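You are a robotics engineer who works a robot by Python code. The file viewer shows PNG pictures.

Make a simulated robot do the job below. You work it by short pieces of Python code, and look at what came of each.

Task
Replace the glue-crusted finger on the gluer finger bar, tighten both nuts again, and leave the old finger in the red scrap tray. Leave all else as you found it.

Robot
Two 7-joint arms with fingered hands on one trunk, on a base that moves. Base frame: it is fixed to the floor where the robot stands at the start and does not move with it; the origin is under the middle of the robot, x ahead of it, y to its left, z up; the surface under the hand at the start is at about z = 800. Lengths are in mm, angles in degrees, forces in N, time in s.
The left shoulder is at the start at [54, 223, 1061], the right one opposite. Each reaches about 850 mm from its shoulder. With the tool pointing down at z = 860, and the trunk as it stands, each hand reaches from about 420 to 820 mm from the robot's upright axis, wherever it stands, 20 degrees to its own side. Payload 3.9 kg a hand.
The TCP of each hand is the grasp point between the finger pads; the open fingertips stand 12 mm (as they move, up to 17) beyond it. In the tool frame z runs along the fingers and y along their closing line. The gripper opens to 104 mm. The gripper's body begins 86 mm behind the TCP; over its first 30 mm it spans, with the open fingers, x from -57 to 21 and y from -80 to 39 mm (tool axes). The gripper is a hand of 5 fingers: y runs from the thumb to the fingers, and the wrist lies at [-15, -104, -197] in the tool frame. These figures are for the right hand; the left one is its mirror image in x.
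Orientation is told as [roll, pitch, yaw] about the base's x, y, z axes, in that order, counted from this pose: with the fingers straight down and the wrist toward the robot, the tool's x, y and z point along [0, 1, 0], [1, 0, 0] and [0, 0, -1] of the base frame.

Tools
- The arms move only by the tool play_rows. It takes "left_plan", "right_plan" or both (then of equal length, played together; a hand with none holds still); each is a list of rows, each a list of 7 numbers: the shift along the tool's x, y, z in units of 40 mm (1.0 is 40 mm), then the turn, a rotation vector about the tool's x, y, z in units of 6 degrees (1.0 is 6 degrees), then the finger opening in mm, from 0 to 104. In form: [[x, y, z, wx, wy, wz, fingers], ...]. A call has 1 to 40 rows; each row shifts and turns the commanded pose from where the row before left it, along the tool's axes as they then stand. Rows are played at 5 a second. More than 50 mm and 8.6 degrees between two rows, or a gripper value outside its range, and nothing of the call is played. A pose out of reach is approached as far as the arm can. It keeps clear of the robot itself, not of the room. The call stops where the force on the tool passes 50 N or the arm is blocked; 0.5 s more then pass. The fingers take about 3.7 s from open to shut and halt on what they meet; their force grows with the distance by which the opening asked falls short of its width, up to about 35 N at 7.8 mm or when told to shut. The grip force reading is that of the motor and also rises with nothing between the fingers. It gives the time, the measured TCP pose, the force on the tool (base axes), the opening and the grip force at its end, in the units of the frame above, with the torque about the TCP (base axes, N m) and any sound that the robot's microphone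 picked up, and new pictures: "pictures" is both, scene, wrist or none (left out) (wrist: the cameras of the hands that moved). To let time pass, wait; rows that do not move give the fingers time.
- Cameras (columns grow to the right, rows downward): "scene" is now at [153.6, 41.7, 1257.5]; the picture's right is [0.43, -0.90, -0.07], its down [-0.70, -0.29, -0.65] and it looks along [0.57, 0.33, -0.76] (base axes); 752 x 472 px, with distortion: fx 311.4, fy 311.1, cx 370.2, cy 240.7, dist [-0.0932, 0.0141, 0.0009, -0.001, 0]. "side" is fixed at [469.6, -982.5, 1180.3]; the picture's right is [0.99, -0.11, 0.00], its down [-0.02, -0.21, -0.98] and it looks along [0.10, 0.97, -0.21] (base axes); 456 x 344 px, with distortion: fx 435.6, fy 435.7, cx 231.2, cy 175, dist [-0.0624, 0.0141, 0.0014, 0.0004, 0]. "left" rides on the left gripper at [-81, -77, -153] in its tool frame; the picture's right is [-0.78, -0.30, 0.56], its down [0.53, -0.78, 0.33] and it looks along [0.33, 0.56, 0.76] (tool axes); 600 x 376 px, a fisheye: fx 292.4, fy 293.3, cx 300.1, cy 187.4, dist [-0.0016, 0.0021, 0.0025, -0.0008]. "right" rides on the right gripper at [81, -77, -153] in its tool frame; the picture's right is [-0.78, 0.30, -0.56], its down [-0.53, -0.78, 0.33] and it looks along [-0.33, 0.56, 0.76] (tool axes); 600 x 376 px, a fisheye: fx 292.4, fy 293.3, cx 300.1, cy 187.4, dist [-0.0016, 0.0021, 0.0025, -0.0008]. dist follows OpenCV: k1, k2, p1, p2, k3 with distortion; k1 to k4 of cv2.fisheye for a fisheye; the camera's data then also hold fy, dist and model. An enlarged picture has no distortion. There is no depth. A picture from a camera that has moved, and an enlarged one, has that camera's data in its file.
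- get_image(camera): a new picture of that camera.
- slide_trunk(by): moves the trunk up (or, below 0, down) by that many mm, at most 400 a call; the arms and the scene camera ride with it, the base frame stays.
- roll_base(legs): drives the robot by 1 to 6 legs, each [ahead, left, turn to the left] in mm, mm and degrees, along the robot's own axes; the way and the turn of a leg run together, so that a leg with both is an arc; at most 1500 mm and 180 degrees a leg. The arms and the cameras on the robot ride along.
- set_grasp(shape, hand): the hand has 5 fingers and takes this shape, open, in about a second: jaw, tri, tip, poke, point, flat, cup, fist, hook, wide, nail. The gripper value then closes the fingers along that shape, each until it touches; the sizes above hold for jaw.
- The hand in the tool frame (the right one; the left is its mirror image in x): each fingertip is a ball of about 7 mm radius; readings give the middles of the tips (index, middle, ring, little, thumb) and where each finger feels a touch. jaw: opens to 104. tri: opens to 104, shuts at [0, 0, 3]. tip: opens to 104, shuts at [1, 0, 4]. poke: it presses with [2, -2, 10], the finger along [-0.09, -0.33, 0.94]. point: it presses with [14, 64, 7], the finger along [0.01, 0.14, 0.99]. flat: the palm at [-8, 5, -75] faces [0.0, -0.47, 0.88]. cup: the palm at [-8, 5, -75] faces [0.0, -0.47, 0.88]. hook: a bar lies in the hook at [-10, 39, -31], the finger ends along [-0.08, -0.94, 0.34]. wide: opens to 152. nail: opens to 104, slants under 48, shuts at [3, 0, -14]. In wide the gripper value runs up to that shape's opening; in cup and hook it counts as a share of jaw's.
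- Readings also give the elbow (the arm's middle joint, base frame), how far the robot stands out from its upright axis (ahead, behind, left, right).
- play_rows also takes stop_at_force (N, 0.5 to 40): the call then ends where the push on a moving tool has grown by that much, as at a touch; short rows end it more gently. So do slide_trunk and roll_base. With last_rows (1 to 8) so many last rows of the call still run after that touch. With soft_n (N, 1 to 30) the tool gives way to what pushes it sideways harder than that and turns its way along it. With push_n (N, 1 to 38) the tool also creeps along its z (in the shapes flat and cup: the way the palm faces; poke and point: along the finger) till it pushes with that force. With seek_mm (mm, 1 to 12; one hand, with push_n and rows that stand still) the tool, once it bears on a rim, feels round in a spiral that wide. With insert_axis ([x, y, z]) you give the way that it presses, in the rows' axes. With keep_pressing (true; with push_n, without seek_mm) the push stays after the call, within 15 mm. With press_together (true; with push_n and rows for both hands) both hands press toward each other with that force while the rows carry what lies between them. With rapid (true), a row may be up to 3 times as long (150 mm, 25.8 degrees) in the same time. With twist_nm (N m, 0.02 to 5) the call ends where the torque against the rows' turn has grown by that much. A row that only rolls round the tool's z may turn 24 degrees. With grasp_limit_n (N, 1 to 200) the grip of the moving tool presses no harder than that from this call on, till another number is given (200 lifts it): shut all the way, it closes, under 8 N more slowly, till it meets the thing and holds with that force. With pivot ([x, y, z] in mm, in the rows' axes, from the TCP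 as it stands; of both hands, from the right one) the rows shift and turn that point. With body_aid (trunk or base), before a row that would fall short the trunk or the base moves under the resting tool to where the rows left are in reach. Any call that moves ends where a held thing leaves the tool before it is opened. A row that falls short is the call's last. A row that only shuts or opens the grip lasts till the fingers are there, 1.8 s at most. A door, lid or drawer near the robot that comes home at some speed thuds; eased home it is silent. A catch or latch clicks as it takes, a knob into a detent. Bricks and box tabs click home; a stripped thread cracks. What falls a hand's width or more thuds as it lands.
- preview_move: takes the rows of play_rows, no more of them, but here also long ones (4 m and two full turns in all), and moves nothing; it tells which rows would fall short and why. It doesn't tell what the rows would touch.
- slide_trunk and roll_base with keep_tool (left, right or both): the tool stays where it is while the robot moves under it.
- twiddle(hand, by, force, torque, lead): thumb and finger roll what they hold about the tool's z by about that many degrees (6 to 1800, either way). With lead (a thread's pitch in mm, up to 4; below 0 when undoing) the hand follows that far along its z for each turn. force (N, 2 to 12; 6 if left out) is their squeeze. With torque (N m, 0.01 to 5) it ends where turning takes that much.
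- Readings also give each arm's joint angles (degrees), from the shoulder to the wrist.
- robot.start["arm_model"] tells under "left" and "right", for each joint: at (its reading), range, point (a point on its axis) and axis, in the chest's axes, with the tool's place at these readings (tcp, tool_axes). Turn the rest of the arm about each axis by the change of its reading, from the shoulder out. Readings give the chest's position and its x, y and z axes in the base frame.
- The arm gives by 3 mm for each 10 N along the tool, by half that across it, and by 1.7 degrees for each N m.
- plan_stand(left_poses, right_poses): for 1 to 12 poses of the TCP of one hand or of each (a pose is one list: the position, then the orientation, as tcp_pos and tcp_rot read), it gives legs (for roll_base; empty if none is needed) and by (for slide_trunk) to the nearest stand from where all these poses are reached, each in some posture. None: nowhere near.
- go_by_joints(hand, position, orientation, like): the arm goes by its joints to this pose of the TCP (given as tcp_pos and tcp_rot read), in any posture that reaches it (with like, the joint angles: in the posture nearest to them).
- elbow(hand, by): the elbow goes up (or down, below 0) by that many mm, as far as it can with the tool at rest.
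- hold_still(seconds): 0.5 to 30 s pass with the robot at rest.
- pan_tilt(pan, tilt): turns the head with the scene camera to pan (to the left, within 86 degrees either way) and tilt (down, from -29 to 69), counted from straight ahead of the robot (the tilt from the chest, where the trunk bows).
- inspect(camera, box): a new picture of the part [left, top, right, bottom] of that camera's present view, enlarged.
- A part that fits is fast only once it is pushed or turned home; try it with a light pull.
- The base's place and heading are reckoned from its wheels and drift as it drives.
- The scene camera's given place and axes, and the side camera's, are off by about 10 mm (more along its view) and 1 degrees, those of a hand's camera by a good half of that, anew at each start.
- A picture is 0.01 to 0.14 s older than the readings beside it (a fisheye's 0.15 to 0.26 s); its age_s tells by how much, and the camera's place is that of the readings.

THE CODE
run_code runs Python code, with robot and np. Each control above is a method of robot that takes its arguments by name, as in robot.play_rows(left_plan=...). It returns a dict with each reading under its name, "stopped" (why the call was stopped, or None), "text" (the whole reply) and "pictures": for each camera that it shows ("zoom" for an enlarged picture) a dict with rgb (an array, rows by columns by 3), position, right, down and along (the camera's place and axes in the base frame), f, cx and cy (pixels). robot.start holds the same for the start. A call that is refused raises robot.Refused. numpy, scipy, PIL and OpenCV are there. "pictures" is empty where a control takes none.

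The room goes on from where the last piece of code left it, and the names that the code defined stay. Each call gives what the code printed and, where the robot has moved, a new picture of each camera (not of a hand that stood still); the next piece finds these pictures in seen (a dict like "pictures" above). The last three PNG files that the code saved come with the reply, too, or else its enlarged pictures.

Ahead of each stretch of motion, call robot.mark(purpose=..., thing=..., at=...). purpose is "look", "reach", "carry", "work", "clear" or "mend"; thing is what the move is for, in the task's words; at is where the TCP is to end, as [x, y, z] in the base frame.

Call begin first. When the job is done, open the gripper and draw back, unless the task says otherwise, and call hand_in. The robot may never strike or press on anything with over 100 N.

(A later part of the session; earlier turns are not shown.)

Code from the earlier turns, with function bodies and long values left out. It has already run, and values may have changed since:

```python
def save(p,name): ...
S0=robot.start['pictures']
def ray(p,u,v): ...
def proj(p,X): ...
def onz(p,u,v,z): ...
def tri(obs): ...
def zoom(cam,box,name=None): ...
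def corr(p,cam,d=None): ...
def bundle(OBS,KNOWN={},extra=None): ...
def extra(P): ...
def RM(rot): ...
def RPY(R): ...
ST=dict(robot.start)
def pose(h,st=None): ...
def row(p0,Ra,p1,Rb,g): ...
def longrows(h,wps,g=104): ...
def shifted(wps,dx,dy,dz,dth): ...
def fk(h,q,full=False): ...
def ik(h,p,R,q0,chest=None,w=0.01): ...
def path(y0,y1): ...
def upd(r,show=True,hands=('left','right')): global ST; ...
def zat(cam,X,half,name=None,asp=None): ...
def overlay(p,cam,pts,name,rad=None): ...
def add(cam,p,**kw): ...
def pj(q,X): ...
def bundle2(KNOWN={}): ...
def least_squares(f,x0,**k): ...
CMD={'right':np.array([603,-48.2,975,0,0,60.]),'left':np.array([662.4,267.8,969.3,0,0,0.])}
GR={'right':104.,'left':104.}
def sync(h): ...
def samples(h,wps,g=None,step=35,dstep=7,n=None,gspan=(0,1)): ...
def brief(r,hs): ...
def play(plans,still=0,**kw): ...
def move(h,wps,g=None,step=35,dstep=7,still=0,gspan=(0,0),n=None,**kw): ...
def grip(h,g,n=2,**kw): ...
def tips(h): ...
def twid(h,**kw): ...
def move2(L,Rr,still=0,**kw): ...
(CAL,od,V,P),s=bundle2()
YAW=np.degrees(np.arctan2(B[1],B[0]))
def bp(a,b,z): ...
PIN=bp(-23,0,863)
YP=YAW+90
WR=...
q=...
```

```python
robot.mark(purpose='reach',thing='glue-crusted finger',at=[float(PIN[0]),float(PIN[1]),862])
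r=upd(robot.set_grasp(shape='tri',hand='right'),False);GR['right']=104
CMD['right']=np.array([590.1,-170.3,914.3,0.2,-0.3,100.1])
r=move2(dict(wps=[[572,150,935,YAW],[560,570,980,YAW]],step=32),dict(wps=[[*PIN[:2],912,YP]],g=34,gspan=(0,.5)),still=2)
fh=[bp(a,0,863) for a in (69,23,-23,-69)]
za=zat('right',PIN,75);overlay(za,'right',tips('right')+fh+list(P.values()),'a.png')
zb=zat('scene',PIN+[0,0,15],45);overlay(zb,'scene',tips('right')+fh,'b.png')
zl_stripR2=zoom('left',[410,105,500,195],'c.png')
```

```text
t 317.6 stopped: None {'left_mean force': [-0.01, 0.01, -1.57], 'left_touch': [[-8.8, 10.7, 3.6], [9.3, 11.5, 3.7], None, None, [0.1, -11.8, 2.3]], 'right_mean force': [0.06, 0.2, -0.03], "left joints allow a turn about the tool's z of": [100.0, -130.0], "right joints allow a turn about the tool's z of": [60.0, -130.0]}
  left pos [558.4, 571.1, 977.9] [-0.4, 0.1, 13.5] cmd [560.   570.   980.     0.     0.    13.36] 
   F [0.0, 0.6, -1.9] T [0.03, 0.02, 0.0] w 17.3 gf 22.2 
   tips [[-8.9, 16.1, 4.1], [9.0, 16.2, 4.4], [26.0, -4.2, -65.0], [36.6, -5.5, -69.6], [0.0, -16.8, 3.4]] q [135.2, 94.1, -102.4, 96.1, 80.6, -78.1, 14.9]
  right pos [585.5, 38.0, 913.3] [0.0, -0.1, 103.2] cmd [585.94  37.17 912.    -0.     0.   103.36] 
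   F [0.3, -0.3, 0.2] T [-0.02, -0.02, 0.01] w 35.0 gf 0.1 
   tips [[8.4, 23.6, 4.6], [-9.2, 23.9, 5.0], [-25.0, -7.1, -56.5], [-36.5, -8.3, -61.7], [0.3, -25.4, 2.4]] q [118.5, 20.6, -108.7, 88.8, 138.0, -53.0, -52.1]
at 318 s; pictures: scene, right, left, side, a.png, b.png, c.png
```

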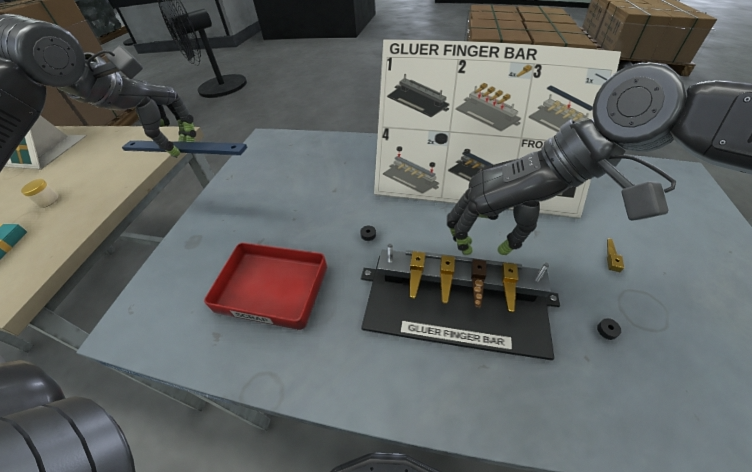

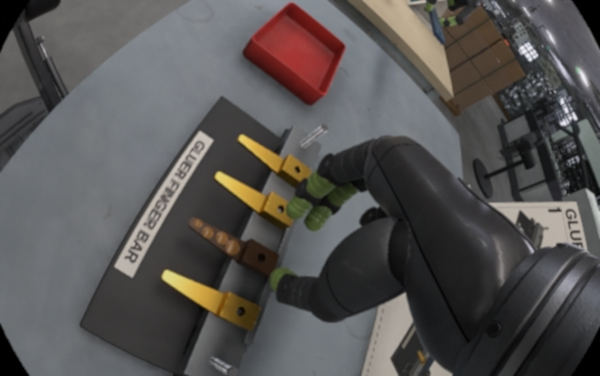

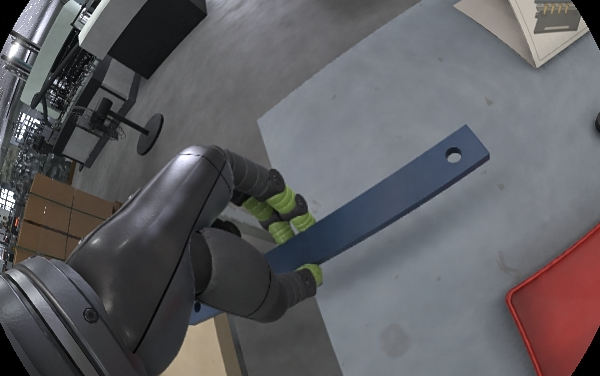

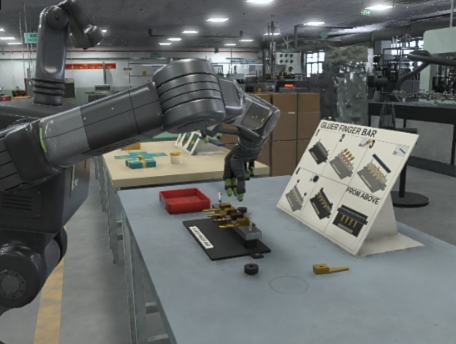

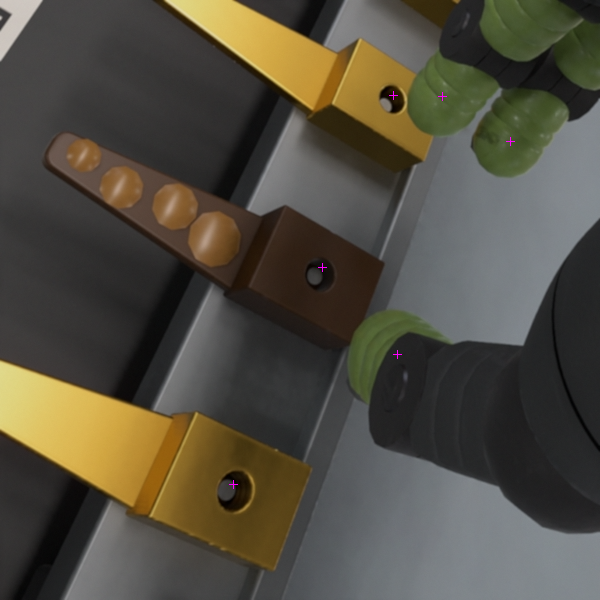

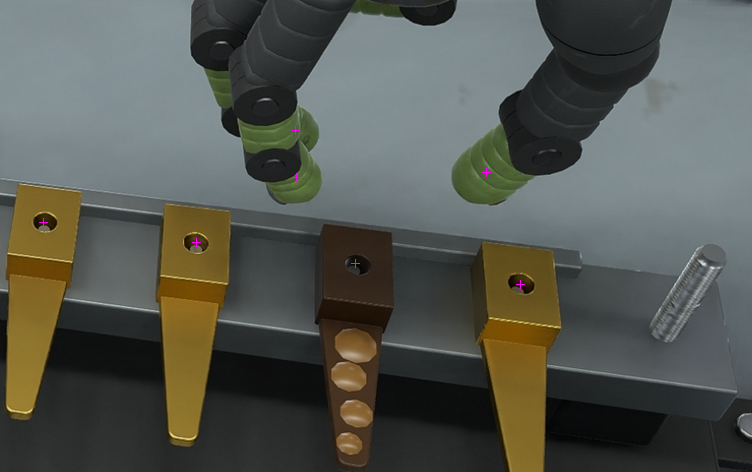

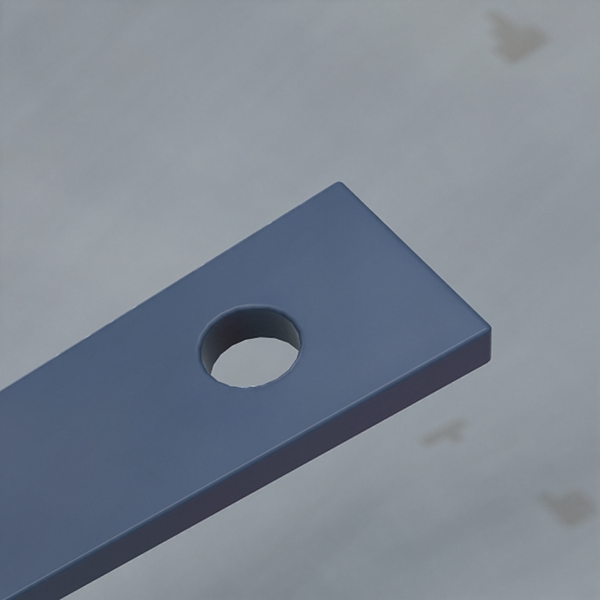

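```python
add('right',za,pin2=(392,99),pin3=(320,274),pin4=(236.5,492))
add('scene',zb,pin2=(196.5,243),pin3=(357.5,264.5),pin4=(521,283.5),studR=(712,253))
for n,a in (('pin2',23),('pin3',-23),('pin4',-69)): P[n]=bp(a,0,863)
r=move('right',[[*bp(-23.3,-2,885),YP],[*bp(-23.3,-2,862),YP]],g=29,step=6,still=2,stop_at_force=4)
za=zat('right',PIN,60);overlay(za,'right',tips('right')+fh,'a.png')
zb=zat('scene',PIN,38);overlay(zb,'scene',tips('right')+fh,'b.png')
zc=zat('side',PIN,28,'c.png')
```

```text
t 320.5 stopped: None {'left_mean force': [-0.06, 0.39, -0.86], 'left_touch': [[-7.8, 10.5, 3.9], [7.8, 10.6, 3.6], None, None, [-0.9, -12.4, 3.0]], 'right_mean force': [-0.1, -0.81, 3.34], 'right_touch': [None, [-7.8, 36.4, 1.2], None, None, None], "right joints allow a turn about the tool's z of": [40.0, -130.0]}
  right pos [584.4, 37.8, 865.2] [-0.1, -0.2, 103.1] cmd [584.06  36.42 862.     0.     0.   103.36] 
   F [-0.9, -1.9, 2.3] T [0.12, -0.03, 0.03] w 27.7 gf 0.0 
   tips [[9.0, 21.0, 3.4], [-8.4, 20.6, 3.8], [-25.1, -7.4, -54.7], [-35.4, -7.6, -61.8], [0.5, -23.2, 2.7]] q [114.2, 20.4, -111.0, 89.8, 135.2, -48.3, -53.6]
at 321 s; pictures: scene, right, side, a.png, b.png, c.png
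```

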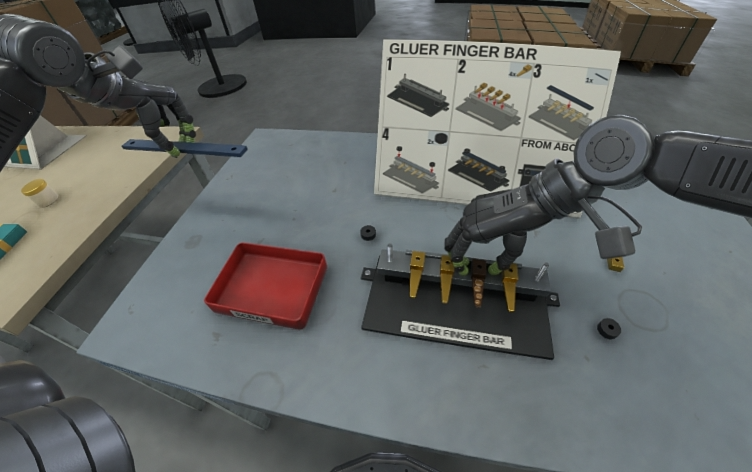

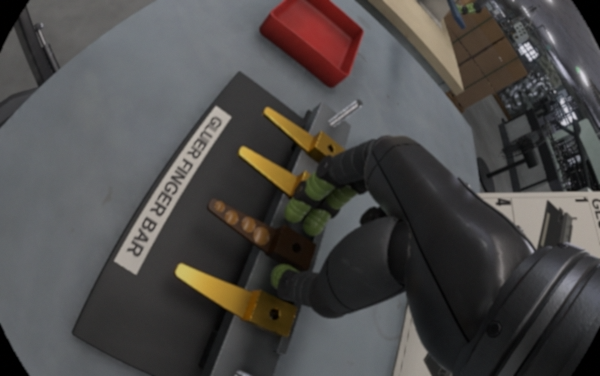

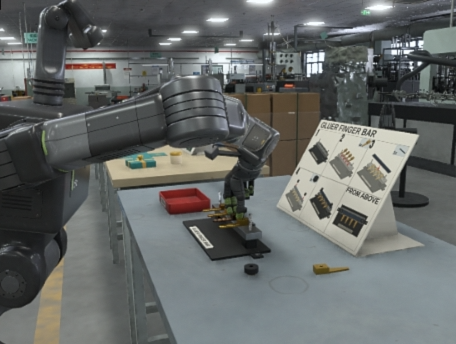

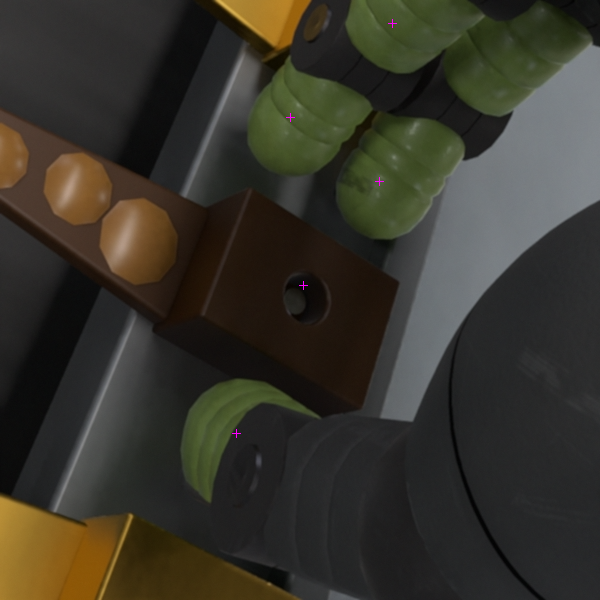

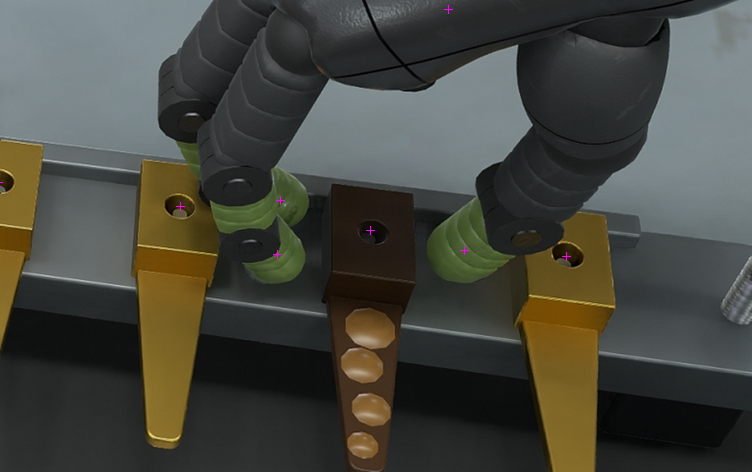

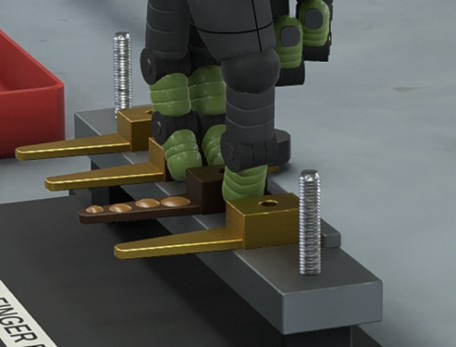

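```python
r=move('right',[[*bp(-24.6,-2,861.3),YP]],g=24,step=1,still=1)
r=grip('right',0,3,grasp_limit_n=12)
za=zat('right',PIN,60);overlay(za,'right',tips('right')+fh,'a.png');zr_oldheld=za
zb=zat('scene',PIN,38);overlay(zb,'scene',tips('right')+fh,'b.png')
```

```text
t 321.5 stopped: None {'left_touch': [[-8.6, 10.7, 3.6], [8.0, 10.8, 3.6], None, None, [-1.0, -12.7, 3.3]], 'right_touch': [None, [-7.4, 36.6, 0.8], None, None, None], "right joints allow a turn about the tool's z of": [40.0, -130.0]}
  right pos [584.9, 36.2, 864.3] [-0.1, -0.1, 103.1] cmd [584.36  35.15 861.3    0.     0.   103.36] 
   F [1.5, -2.1, 1.5] T [0.06, -0.02, 0.0] w 22.4 gf 0.1 
   tips [[9.2, 19.3, 3.6], [-9.3, 17.5, 4.3], [-25.1, -7.4, -54.7], [-37.1, -8.6, -62.3], [-0.2, -21.3, 2.5]] q [114.1, 20.6, -111.1, 90.0, 135.1, -48.2, -53.6]
t 323.0 stopped: None {'left_mean force': [0.08, 0.34, -1.7], 'left_touch': [[-8.6, 9.9, 4.7], [9.1, 11.5, 2.9], None, None, [0.1, -13.7, 3.0]], 'right_mean force': [0.39, -0.4, 0.74], 'right_touch': [[9.7, 10.3, 3.8], [-8.3, 10.0, 3.6], None, None, [1.0, -10.1, 2.8]], "right joints allow a turn about the tool's z of": [40.0, -130.0]}
  right pos [583.8, 37.1, 863.6] [0.2, -0.2, 103.2] cmd [584.36  35.15 861.3    0.     0.   103.36] 
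   F [0.3, 0.1, -0.4] T [0.02, 0.01, -0.01] w 16.9 gf 11.8 
   tips [[9.9, 15.3, 4.0], [-8.7, 14.3, 3.0], [-24.0, -7.4, -63.2], [-35.9, -7.3, -67.6], [0.9, -14.8, 3.2]] q [114.1, 20.5, -111.2, 90.0, 135.0, -48.2, -53.5]
at 323 s; pictures: scene, right, side, a.png, b.png
```

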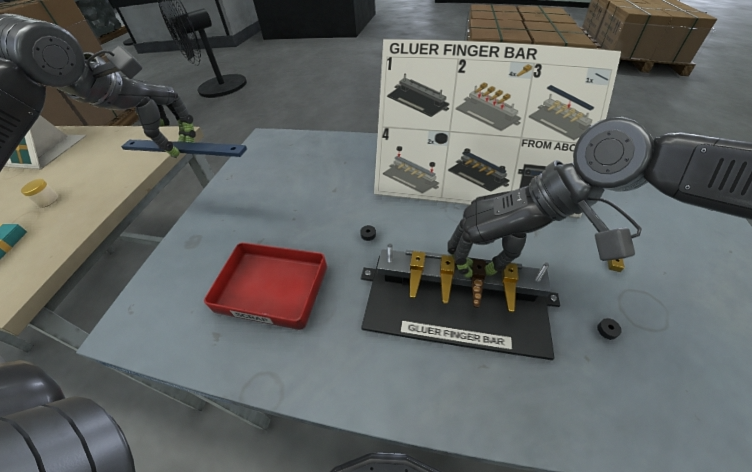

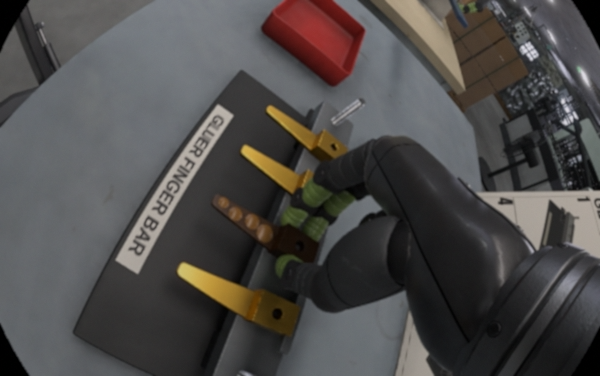

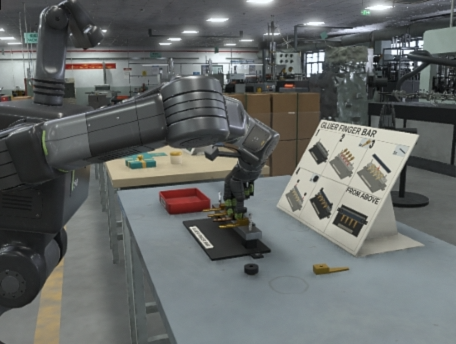

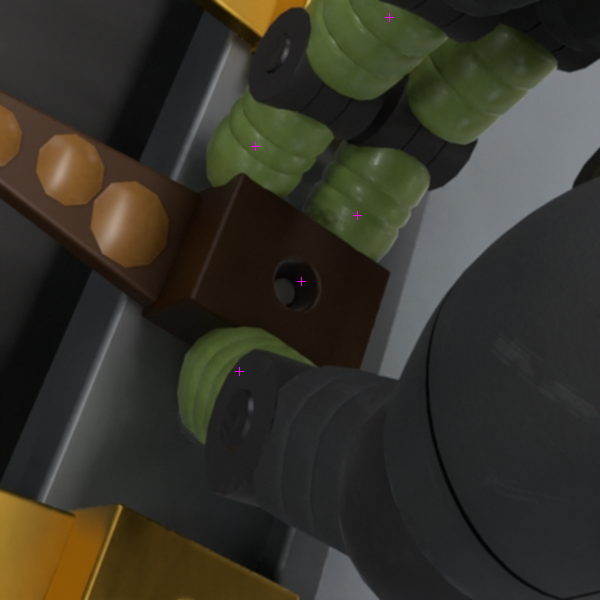

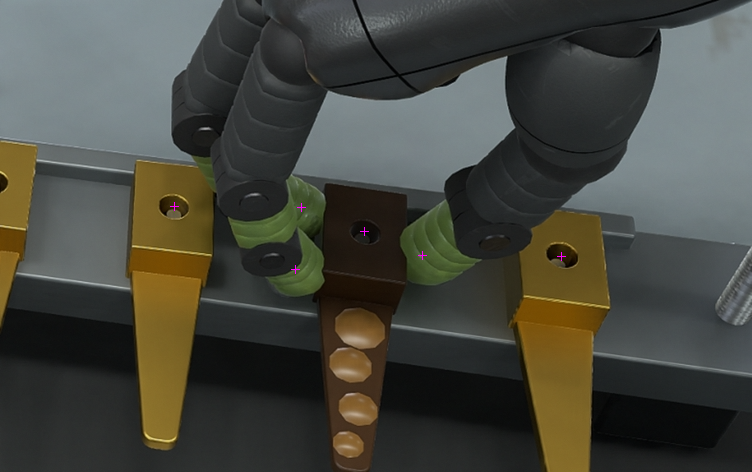

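```python
robot.mark(purpose='carry',thing='glue-crusted finger to the red scrap tray',at=[480,340,820])
zr_oldfull=zoom('right',[200,170,340,310])
CMD['right']=np.array([584.4,36.6,863.9,0,-0.15,103.15]);GRIP_OLD=CMD['right'].copy()
r=move('right',[[584.4,36.6,892,0,-0.15,103.15]],step=4,stop_at_force=6,still=2)
za=zoom('right',[200,170,340,310],'a.png');zr_oldlift=za
zb=zat('scene',PIN,38,'b.png')
zc=zat('side',PIN,28,'c.png')
```

```text
t 325.4 stopped: None {'left_mean force': [-0.28, -0.19, -1.11], 'left_touch': [[-9.1, 10.3, 3.9], [9.5, 10.7, 3.7], None, None, [0.9, -12.7, 2.9]], 'right_mean force': [0.41, 0.14, -0.86], 'right_touch': [[9.3, 10.4, 4.2], [-8.6, 9.6, 3.6], None, None, [-0.1, -9.9, 2.9]], "right joints allow a turn about the tool's z of": [50.0, -130.0]}
  right pos [584.1, 36.6, 891.0] [0.2, -0.2, 103.2] cmd [584.4   36.6  892.     0.    -0.15 103.15] 
   F [0.1, 0.4, -0.7] T [-0.02, -0.02, 0.01] w 16.9 gf 12.3 
   tips [[9.9, 15.3, 4.0], [-8.7, 14.3, 3.0], [-24.9, -5.2, -65.1], [-37.2, -6.3, -69.5], [0.9, -14.8, 3.2]] q [116.2, 21.0, -109.0, 89.9, 135.7, -51.1, -52.0]
at 325 s; pictures: scene, right, side, a.png, b.png, c.png
```

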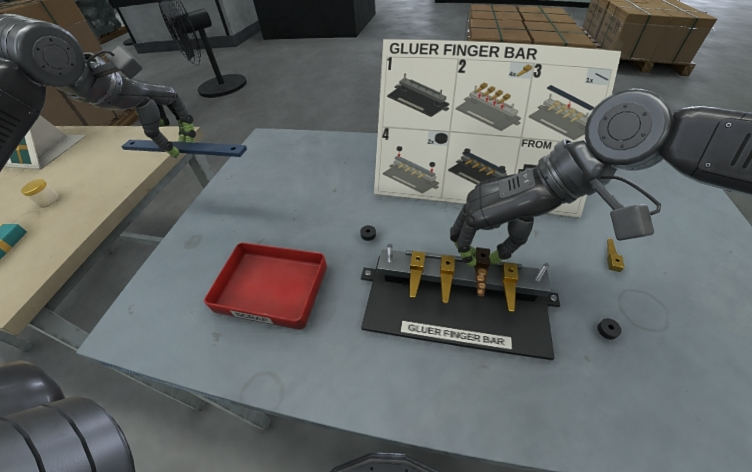

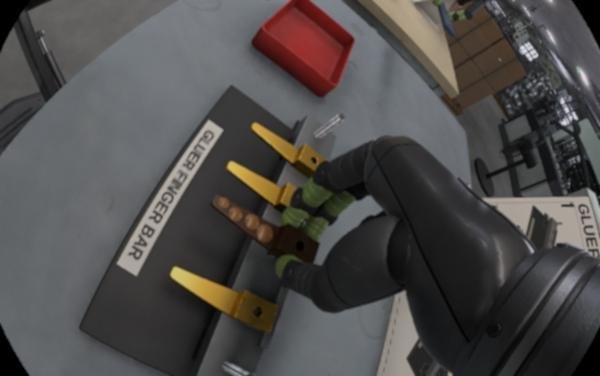

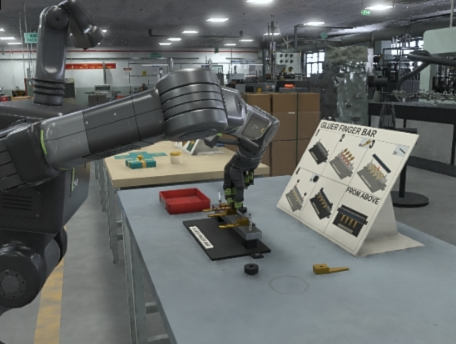

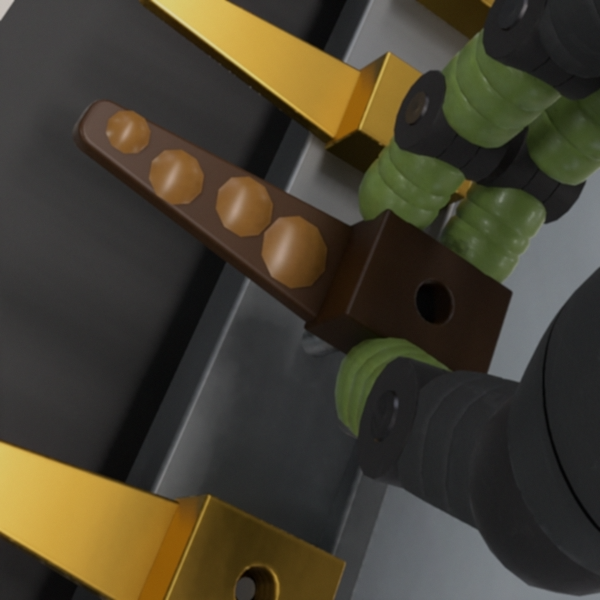

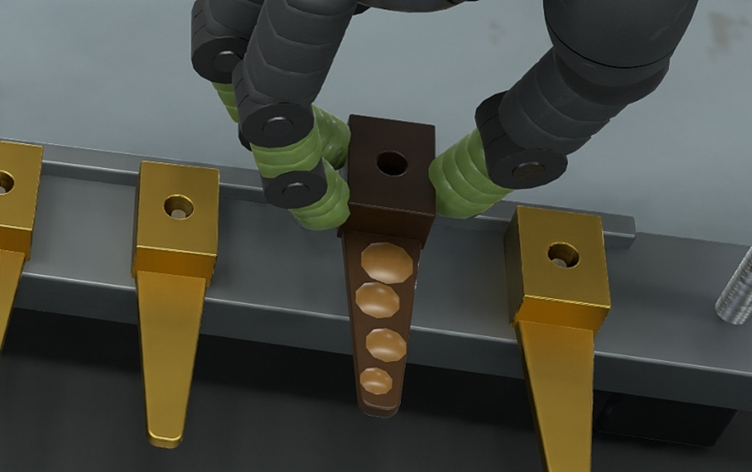

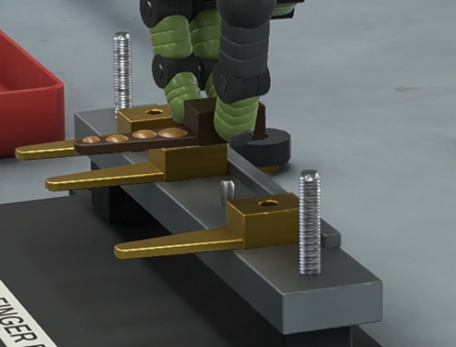

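```python
add('side',zc,pintop=(228,182),studR=(310,171),studL=(121.5,34))
pl=samples('right',[[572,90,922,0,-1,103],[520,255,915,0,-6,103],[481,338,872,0,-7,103],[480,340,828,0,-7,103]],step=32)
pv=robot.preview_move(right_plan=pl[0]);print(pv['text'])
if 'every row' in pv['text']:
    r=play({'right':pl})
    r=move('right',[[480,340,813,0,-7,103]],step=2.5,stop_at_force=2.5)
zb=zat('scene',[465,340,815],55,'a.png');za=zoom('right',[170,140,370,340],'b.png')
```

```text
every row is in reach
right fingertips at the last pose, as now bent (base frame): [[466.0, 352.0, 824.0], [484.0, 355.0, 824.0], [506.0, 332.0, 890.0], [518.0, 333.0, 895.0], [482.0, 325.0, 822.0]]
t 328.7 stopped: None {'left_touch': [[-8.7, 11.4, 4.1], [8.6, 10.5, 2.6], None, None, [-1.1, -13.4, 3.0]], 'right_touch': [[9.5, 10.3, 4.4], [-8.8, 10.6, 4.2], None, None, [-0.4, -10.2, 3.0]], "right joints allow a turn about the tool's z of": [20.0, 0.0]}
  right pos [479.1, 339.9, 826.8] [-0.2, -6.8, 103.3] cmd [480. 340. 828.   0.  -7. 103.] 
   F [-0.2, 0.1, 0.5] T [0.04, 0.0, -0.01] w 16.9 gf 12.2 
   tips [[9.9, 15.3, 4.0], [-8.7, 14.3, 3.0], [-24.9, -5.2, -65.1], [-37.2, -6.3, -69.5], [0.9, -14.8, 3.2]] q [93.3, -21.9, -93.4, 61.8, 104.5, -45.5, -27.3]
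t 330.6 stopped: stopped in row 7 (right hand): the force on the tool changed by as much as was asked; the commanded pose now lies on the row's line, as far along as the tool got {'left_touch': [[-8.3, 10.5, 4.5], [9.0, 10.9, 3.2], None, None, [-1.0, -13.5, 3.1]], 'right_touch': [[8.1, 10.3, 2.5], [-9.4, 9.6, 3.5], None, None, [0.0, -10.6, 3.0]], "right joints allow a turn about the tool's z of": [20.0, 0.0], 'stopped in row 7 (right hand)': "the force on the tool changed by as much as was asked; the commanded pose now lies on the row's line, as far along as the tool got"}
  right pos [478.5, 340.6, 818.6] [-0.1, -6.8, 103.2] cmd [478.5 340.6 818.6  -0.1  -6.8 103.2] 
   F [-0.5, 0.8, -0.1] T [0.01, 0.01, 0.0] w 17.5 gf 12.1 
   tips [[8.0, 15.2, 2.9], [-8.8, 15.9, 4.0], [-25.0, -5.3, -65.6], [-37.2, -6.3, -69.5], [-0.9, -14.8, 1.6]] q [92.2, -22.1, -93.8, 61.5, 103.8, -45.1, -27.6]
at 331 s; pictures: scene, right, side, a.png, b.png
```

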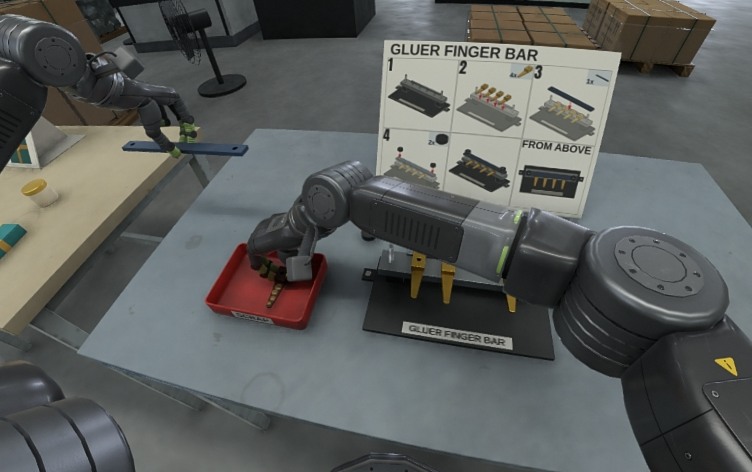

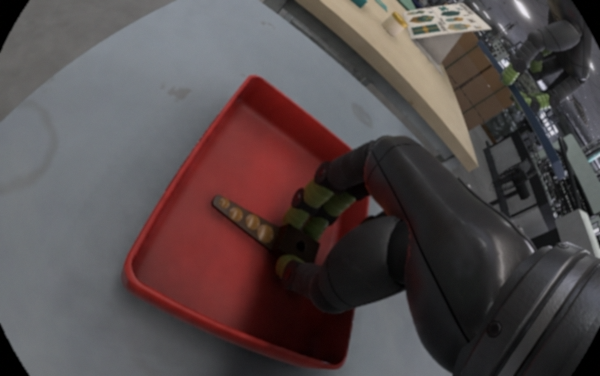

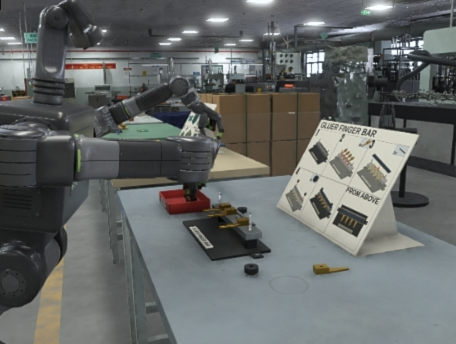

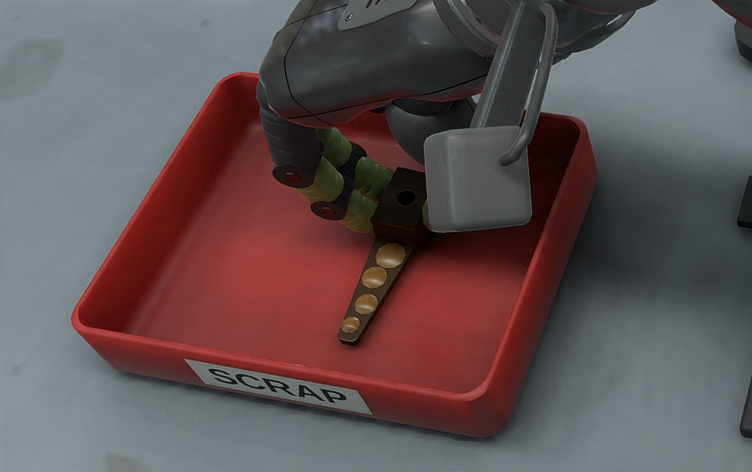

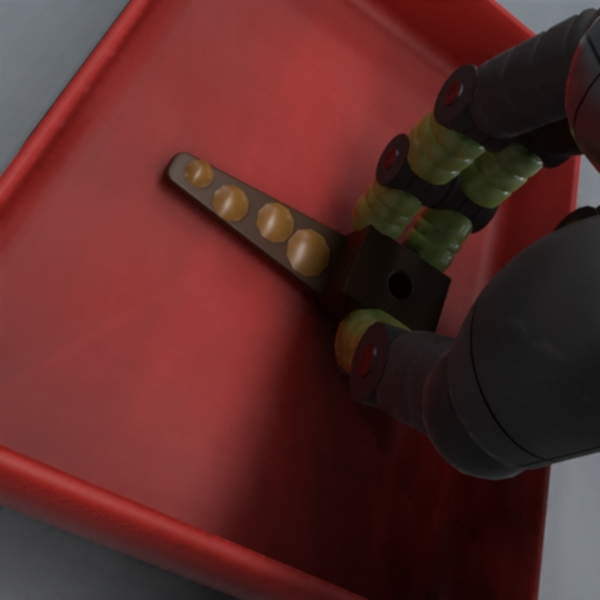

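```python
robot.mark(purpose='clear',thing='old finger in the red scrap tray',at=[482,335,900])
r=grip('right',32,1)
d=np.array([np.cos(np.radians(5.1)),np.sin(np.radians(5.1)),0]);NP=P['hole']+1.6*d
robot.mark(purpose='reach',thing='new finger',at=[float(NP[0]),float(NP[1]),814])
CMD['right']=np.array([479.0,340.2,818.5,-0.1,-6.8,103.2])
pl=samples('right',[[481,335,875,0,-7,103],[520,255,935,0,-5,88],[620,30,950,0,0,20],[722,-168,905,0,0,-68],[*NP[:2],850,0,0,-84.9]],step=38,dstep=7.5)
pv=robot.preview_move(right_plan=pl[0]);print(len(pl[0]),pv['text'])
if 'every row' in pv['text']:
    r=play({'right':pl})
za=zat('right',P['hole']+15*d,70);overlay(za,'right',tips('right')+list(P.values()),'a.png')
zb=zat('scene',P['hole']+[0,0,15],38);overlay(zb,'scene',tips('right')+list(P.values()),'b.png')
zc=zat('side',P['hole']+[0,0,15],28);overlay(zc,'side',tips('right')+list(P.values()),'c.png')
```

```text
t 332.1 stopped: None {'left_mean force': [0.02, 0.03, -1.29], 'left_touch': [[-9.0, 10.7, 4.1], [8.2, 10.4, 3.3], None, None, [-0.9, -12.6, 3.0]], 'right_mean force': [0.03, 0.71, 1.75], 'right_touch': [None, None, None, None, [4.1, -27.8, 12.1]], "right joints allow a turn about the tool's z of": [20.0, 0.0]}
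  right pos [477.7, 339.2, 818.8] [-0.1, -6.8, 103.2] cmd [478.5 340.6 818.6  -0.1  -6.8 103.2] 
   F [1.3, 0.6, 2.8] T [-0.08, -0.01, 0.0] w 33.2 gf 0.0 
   tips [[9.1, 23.2, 4.4], [-9.4, 22.9, 3.9], [-24.8, -7.3, -56.7], [-37.3, -8.3, -62.2], [-0.5, -25.5, 4.0]] q [92.3, -22.1, -93.7, 61.5, 103.9, -45.2, -27.6]
29 every row is in reach
right fingertips at the last pose, as now bent (base frame): [[743.0, -209.0, 844.0], [725.0, -210.0, 844.0], [707.0, -182.0, 905.0], [695.0, -182.0, 911.0], [730.0, -162.0, 845.0]]
t 338.4 stopped: None {'left_touch': [[-7.8, 10.7, 3.3], [8.8, 10.3, 3.4], None, None, [-0.2, -13.0, 2.7]], "right joints allow a turn about the tool's z of": [40.0, -210.0]}
  right pos [731.5, -185.8, 848.7] [0.0, -0.1, -85.0] cmd [ 732.86 -185.24  850.      0.      0.    -84.9 ] 
   F [-0.5, 1.2, -0.3] T [0.03, -0.01, -0.02] w 30.8 gf 0.0 
   tips [[9.1, 23.2, 4.4], [-9.4, 22.9, 3.9], [-25.1, -6.6, -55.7], [-36.0, -9.3, -60.6], [0.2, -23.6, 3.0]] q [113.8, 12.7, -121.5, 66.5, 88.5, -96.5, 133.5]
at 338 s; pictures: scene, right, side, a.png, b.png, c.png
```

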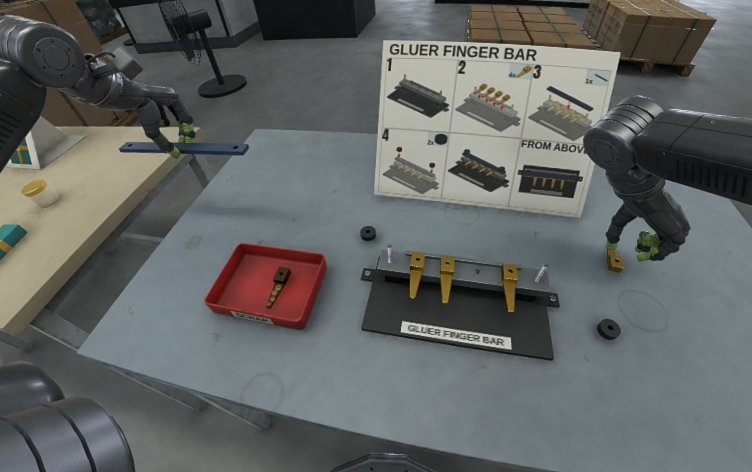

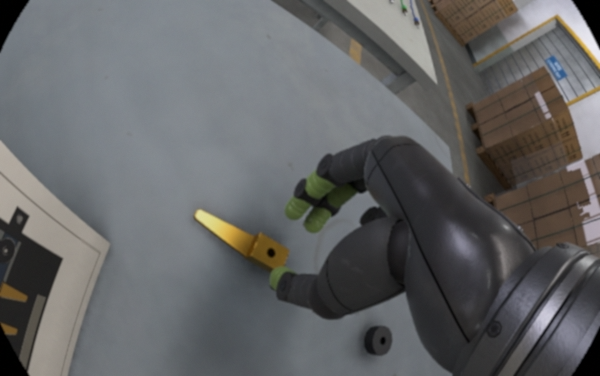

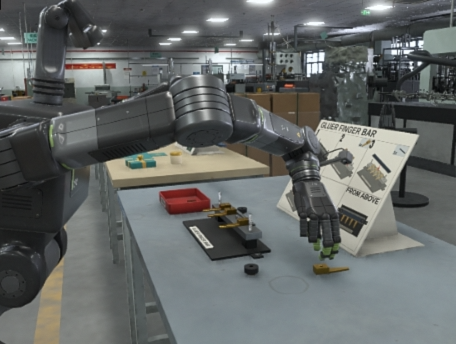

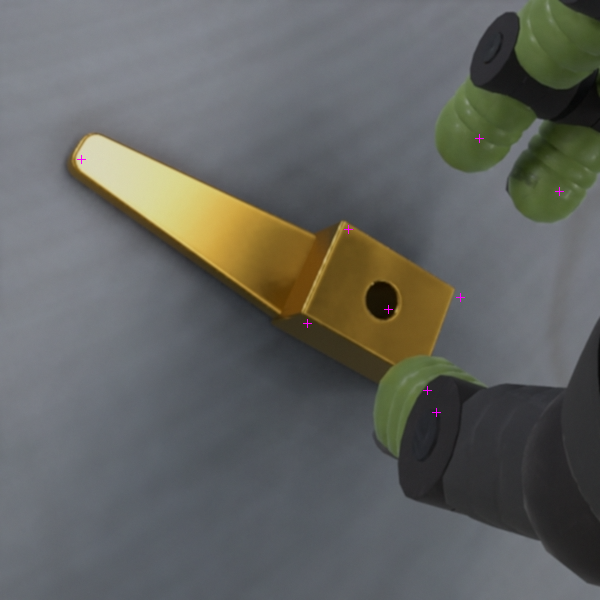

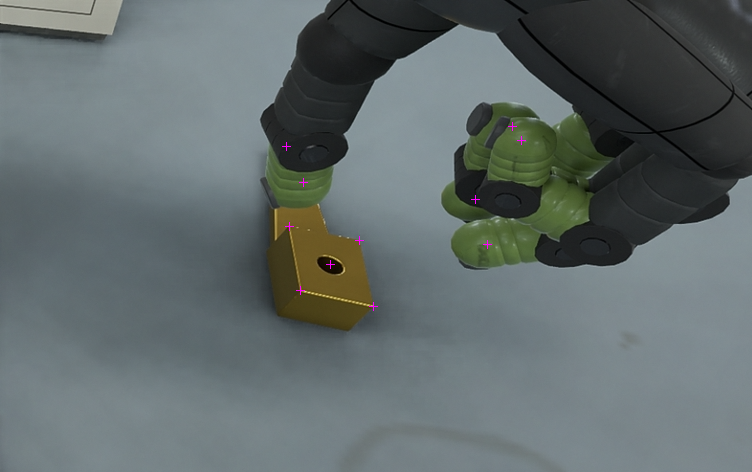

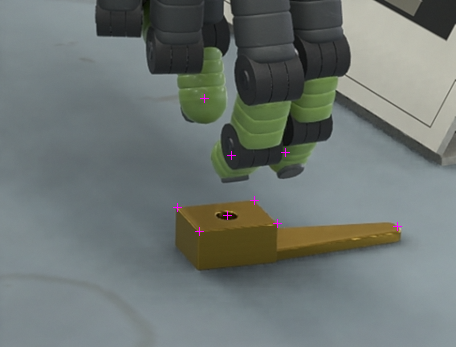

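```python
def toolcam(p,h):
    q=dict(p);s0=S0[h];_,R=pose(h,robot.start)
    sg=1 if h=='right' else -1
    L=S0['left'];_,RL=pose('left',robot.start)
    ax=[RL.T@L[k] for k in('right','down','along')]
    if h=='right': M=np.array([-1,1,1]);ax=[-M*ax[0],M*ax[1],M*ax[2]]
    q['right'],q['down'],q['along']=ax;q['position']=np.array([81.*sg,-76.6,-153.3])
    return corr(q,h)
tc=toolcam(zr_oldlift,'right')
print('old hole in tool',onz(tc,434,303,0.9),[onz(tc,*uv,0.9) for uv in ((388,210),(512,293),(346,312))],onz(tc,88,114,10.9))
tc=toolcam(za,'right')
for hz in (35.3,36.3):
    pts=[onz(tc,*uv,hz) for uv in ((383,300),(344,222),(455,290),(302,313))];print(pts,np.linalg.norm(pts[1]-pts[2]),onz(tc,80,147,hz+10))
```

```text
old hole in tool [-2.05 -0.41  0.9 ] [array([11.54,  9.46,  0.9 ]), array([-15.77,   8.84,   0.9 ]), array([12.01, -9.48,  0.9 ])] [59.4   1.11 10.9 ]
[array([ 0.06, -0.42, 35.3 ]), array([13.45,  9.08, 35.3 ]), array([-13.56,   8.81,  35.3 ]), array([ 13.87, -10.15,  35.3 ])] 27.009257727482723 [61.05 -0.04 45.3 ]
[array([-0.37, -0.02, 36.3 ]), array([13.09,  9.53, 36.3 ]), array([-14.06,   9.26,  36.3 ]), array([13.52, -9.81, 36.3 ])] 27.153527823907517 [60.95  0.34 46.3 ]
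at 338 s; pictures: none, as the robot has not moved
```

```python
CMD['right']=np.array([731.5,-185.6,849.0,0,-0.1,-85.0])
r=move('right',[[733.3,-185.4,826,0,-0.1,-85.0],[733.3,-185.4,813.9,0,-0.1,-85.0]],step=7,still=1,stop_at_force=5)
zz=zoom('right',[200,170,340,310],'b.png')
r=grip('right',0,3,grasp_limit_n=14)
za=zoom('right',[200,170,340,310],'a.png')
zc=zat('side',P['hole']+[0,0,15],28,'c.png')
```

```text
t 340.4 stopped: None {'left_touch': [[-7.5, 11.3, 4.1], [7.5, 10.7, 4.3], None, None, [1.2, -13.0, 3.3]], "right joints allow a turn about the tool's z of": [40.0, -110.0]}
  right pos [734.4, -184.6, 814.4] [0.0, -0.1, -84.9] cmd [ 733.3 -185.4  813.9    0.    -0.1  -85. ] 
   F [0.5, 0.6, -0.1] T [0.0, 0.0, 0.0] w 30.8 gf 0.1 
   tips [[9.1, 23.2, 4.4], [-9.4, 22.9, 3.9], [-25.1, -6.6, -55.7], [-36.0, -9.3, -60.6], [0.2, -23.6, 3.0]] q [109.8, 11.9, -121.9, 64.8, 86.4, -94.2, 134.4]
t 342.2 stopped: None {'left_mean force': [-0.03, -0.02, -1.44], 'left_touch': [[-7.9, 10.9, 4.4], [7.7, 11.9, 4.3], None, None, [0.9, -13.9, 2.9]], 'right_mean force': [-0.2, -0.18, -0.02], 'right_touch': [[9.4, 10.1, 4.4], [-9.2, 9.1, 4.3], None, None, [0.3, -10.4, 2.6]], "right joints allow a turn about the tool's z of": [40.0, -110.0]}
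  right pos [734.3, -184.6, 814.3] [0.0, -0.1, -84.9] cmd [ 733.3 -185.4  813.9    0.    -0.1  -85. ] 
   F [-0.1, -1.2, -0.1] T [-0.01, -0.01, 0.0] w 13.2 gf 14.3 
   tips [[9.5, 14.5, 4.3], [-9.4, 13.7, 3.7], [-24.0, -7.3, -62.9], [-35.5, -7.9, -68.2], [0.3, -15.0, 2.8]] q [109.8, 11.9, -121.9, 64.8, 86.4, -94.2, 134.4]
at 342 s; pictures: scene, right, side, b.png, a.png, c.png
```

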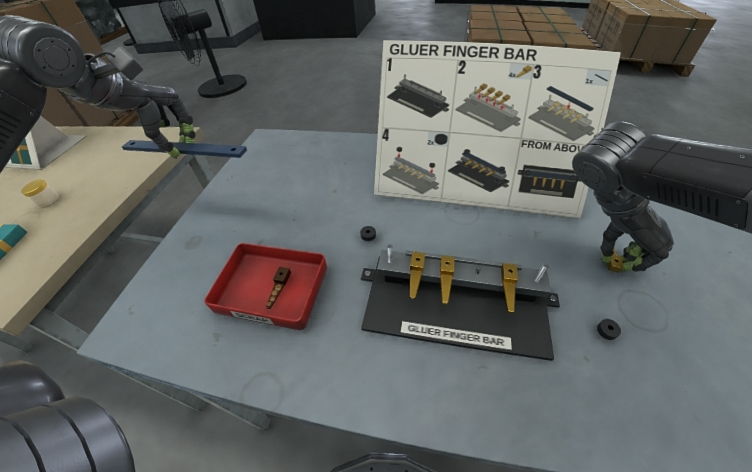

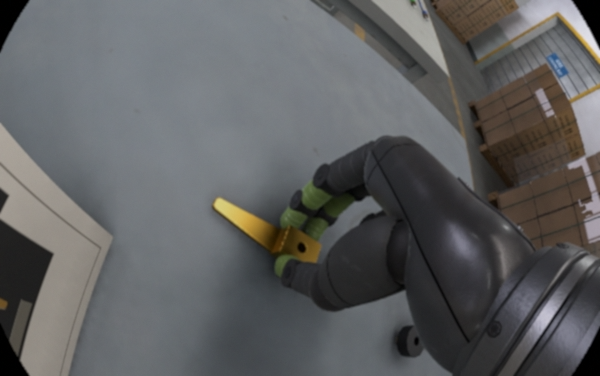

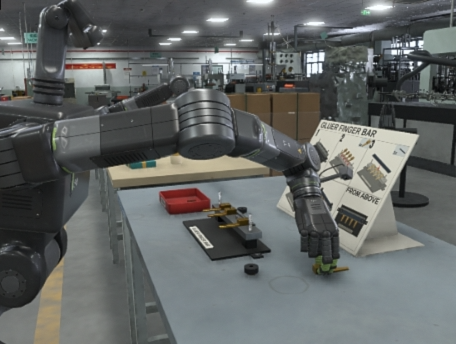

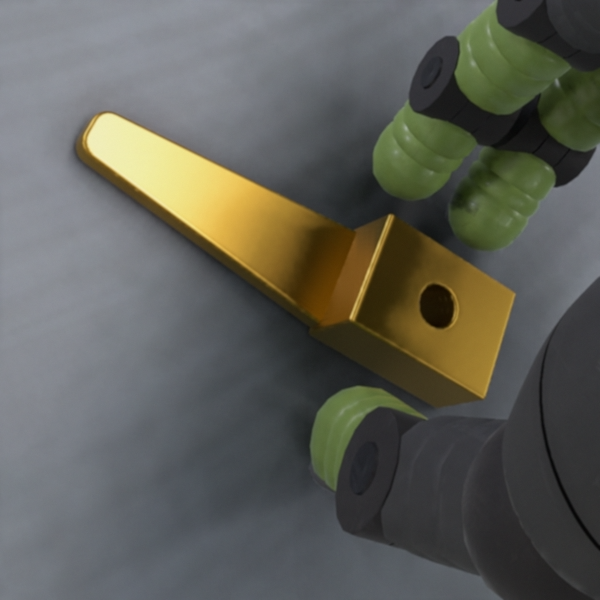

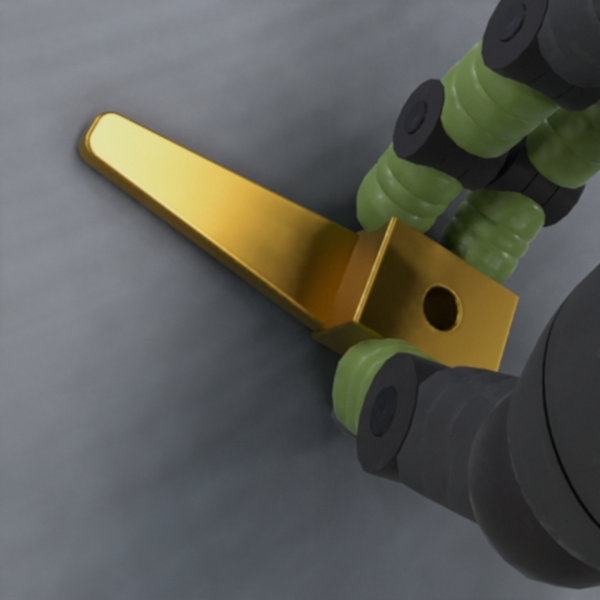

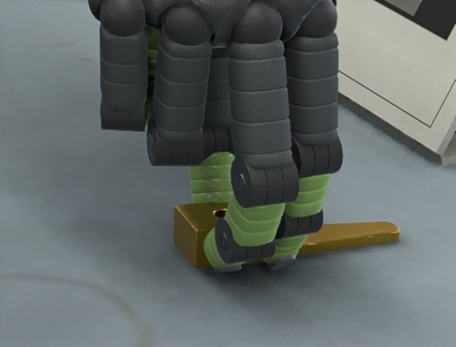

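```python
zr_newheld0=za
robot.mark(purpose='carry',thing='new finger onto its pin',at=bp(-23,-3.1,864).tolist())
CMD['right']=np.array([733.9,-185.0,814.1,0,-0.1,-84.9])
pl=samples('right',[[732,-182,860,-83],[690,-110,922,-20],[606,14,920,78],[*bp(-23,-3.1,884),YP]],step=32,dstep=7.5)
pv=robot.preview_move(right_plan=pl[0]);print(len(pl[0]),pv['text'])
if 'every row' in pv['text']:
    r=play({'right':pl},still=1)
za=zoom('right',[200,170,340,310],'a.png');zr_newheld1=za
zb=zat('scene',PIN,38,'b.png')
zc=zat('side',PIN,28,'c.png')
```

```text
32 every row is in reach
right fingertips at the last pose, as now bent (base frame): [[571.0, 46.0, 880.0], [589.0, 51.0, 880.0], [609.0, 33.0, 947.0], [620.0, 35.0, 952.0], [587.0, 20.0, 881.0]]
t 349.0 stopped: None {'left_touch': [[-10.1, 11.0, 3.7], [7.6, 10.9, 3.3], None, None, [-1.6, -12.5, 2.4]], 'right_touch': [[8.5, 9.0, 4.1], [-8.7, 9.5, 4.2], None, None, [0.1, -10.3, 3.9]], "right joints allow a turn about the tool's z of": [210.0, -130.0]}
  right pos [583.8, 35.4, 883.7] [0.1, -0.4, 103.3] cmd [582.92  36.46 884.     0.     0.   103.36] 
   F [-0.4, -0.3, -0.7] T [-0.03, 0.0, 0.0] w 13.2 gf 14.1 
   tips [[9.5, 14.5, 4.3], [-9.4, 13.7, 3.7], [-25.0, -5.0, -65.2], [-37.4, -5.6, -71.3], [0.3, -15.0, 2.8]] q [102.2, 23.3, -91.2, 89.8, 117.7, -61.1, -43.2]
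at 349 s; pictures: scene, right, side, a.png, b.png, c.png
```

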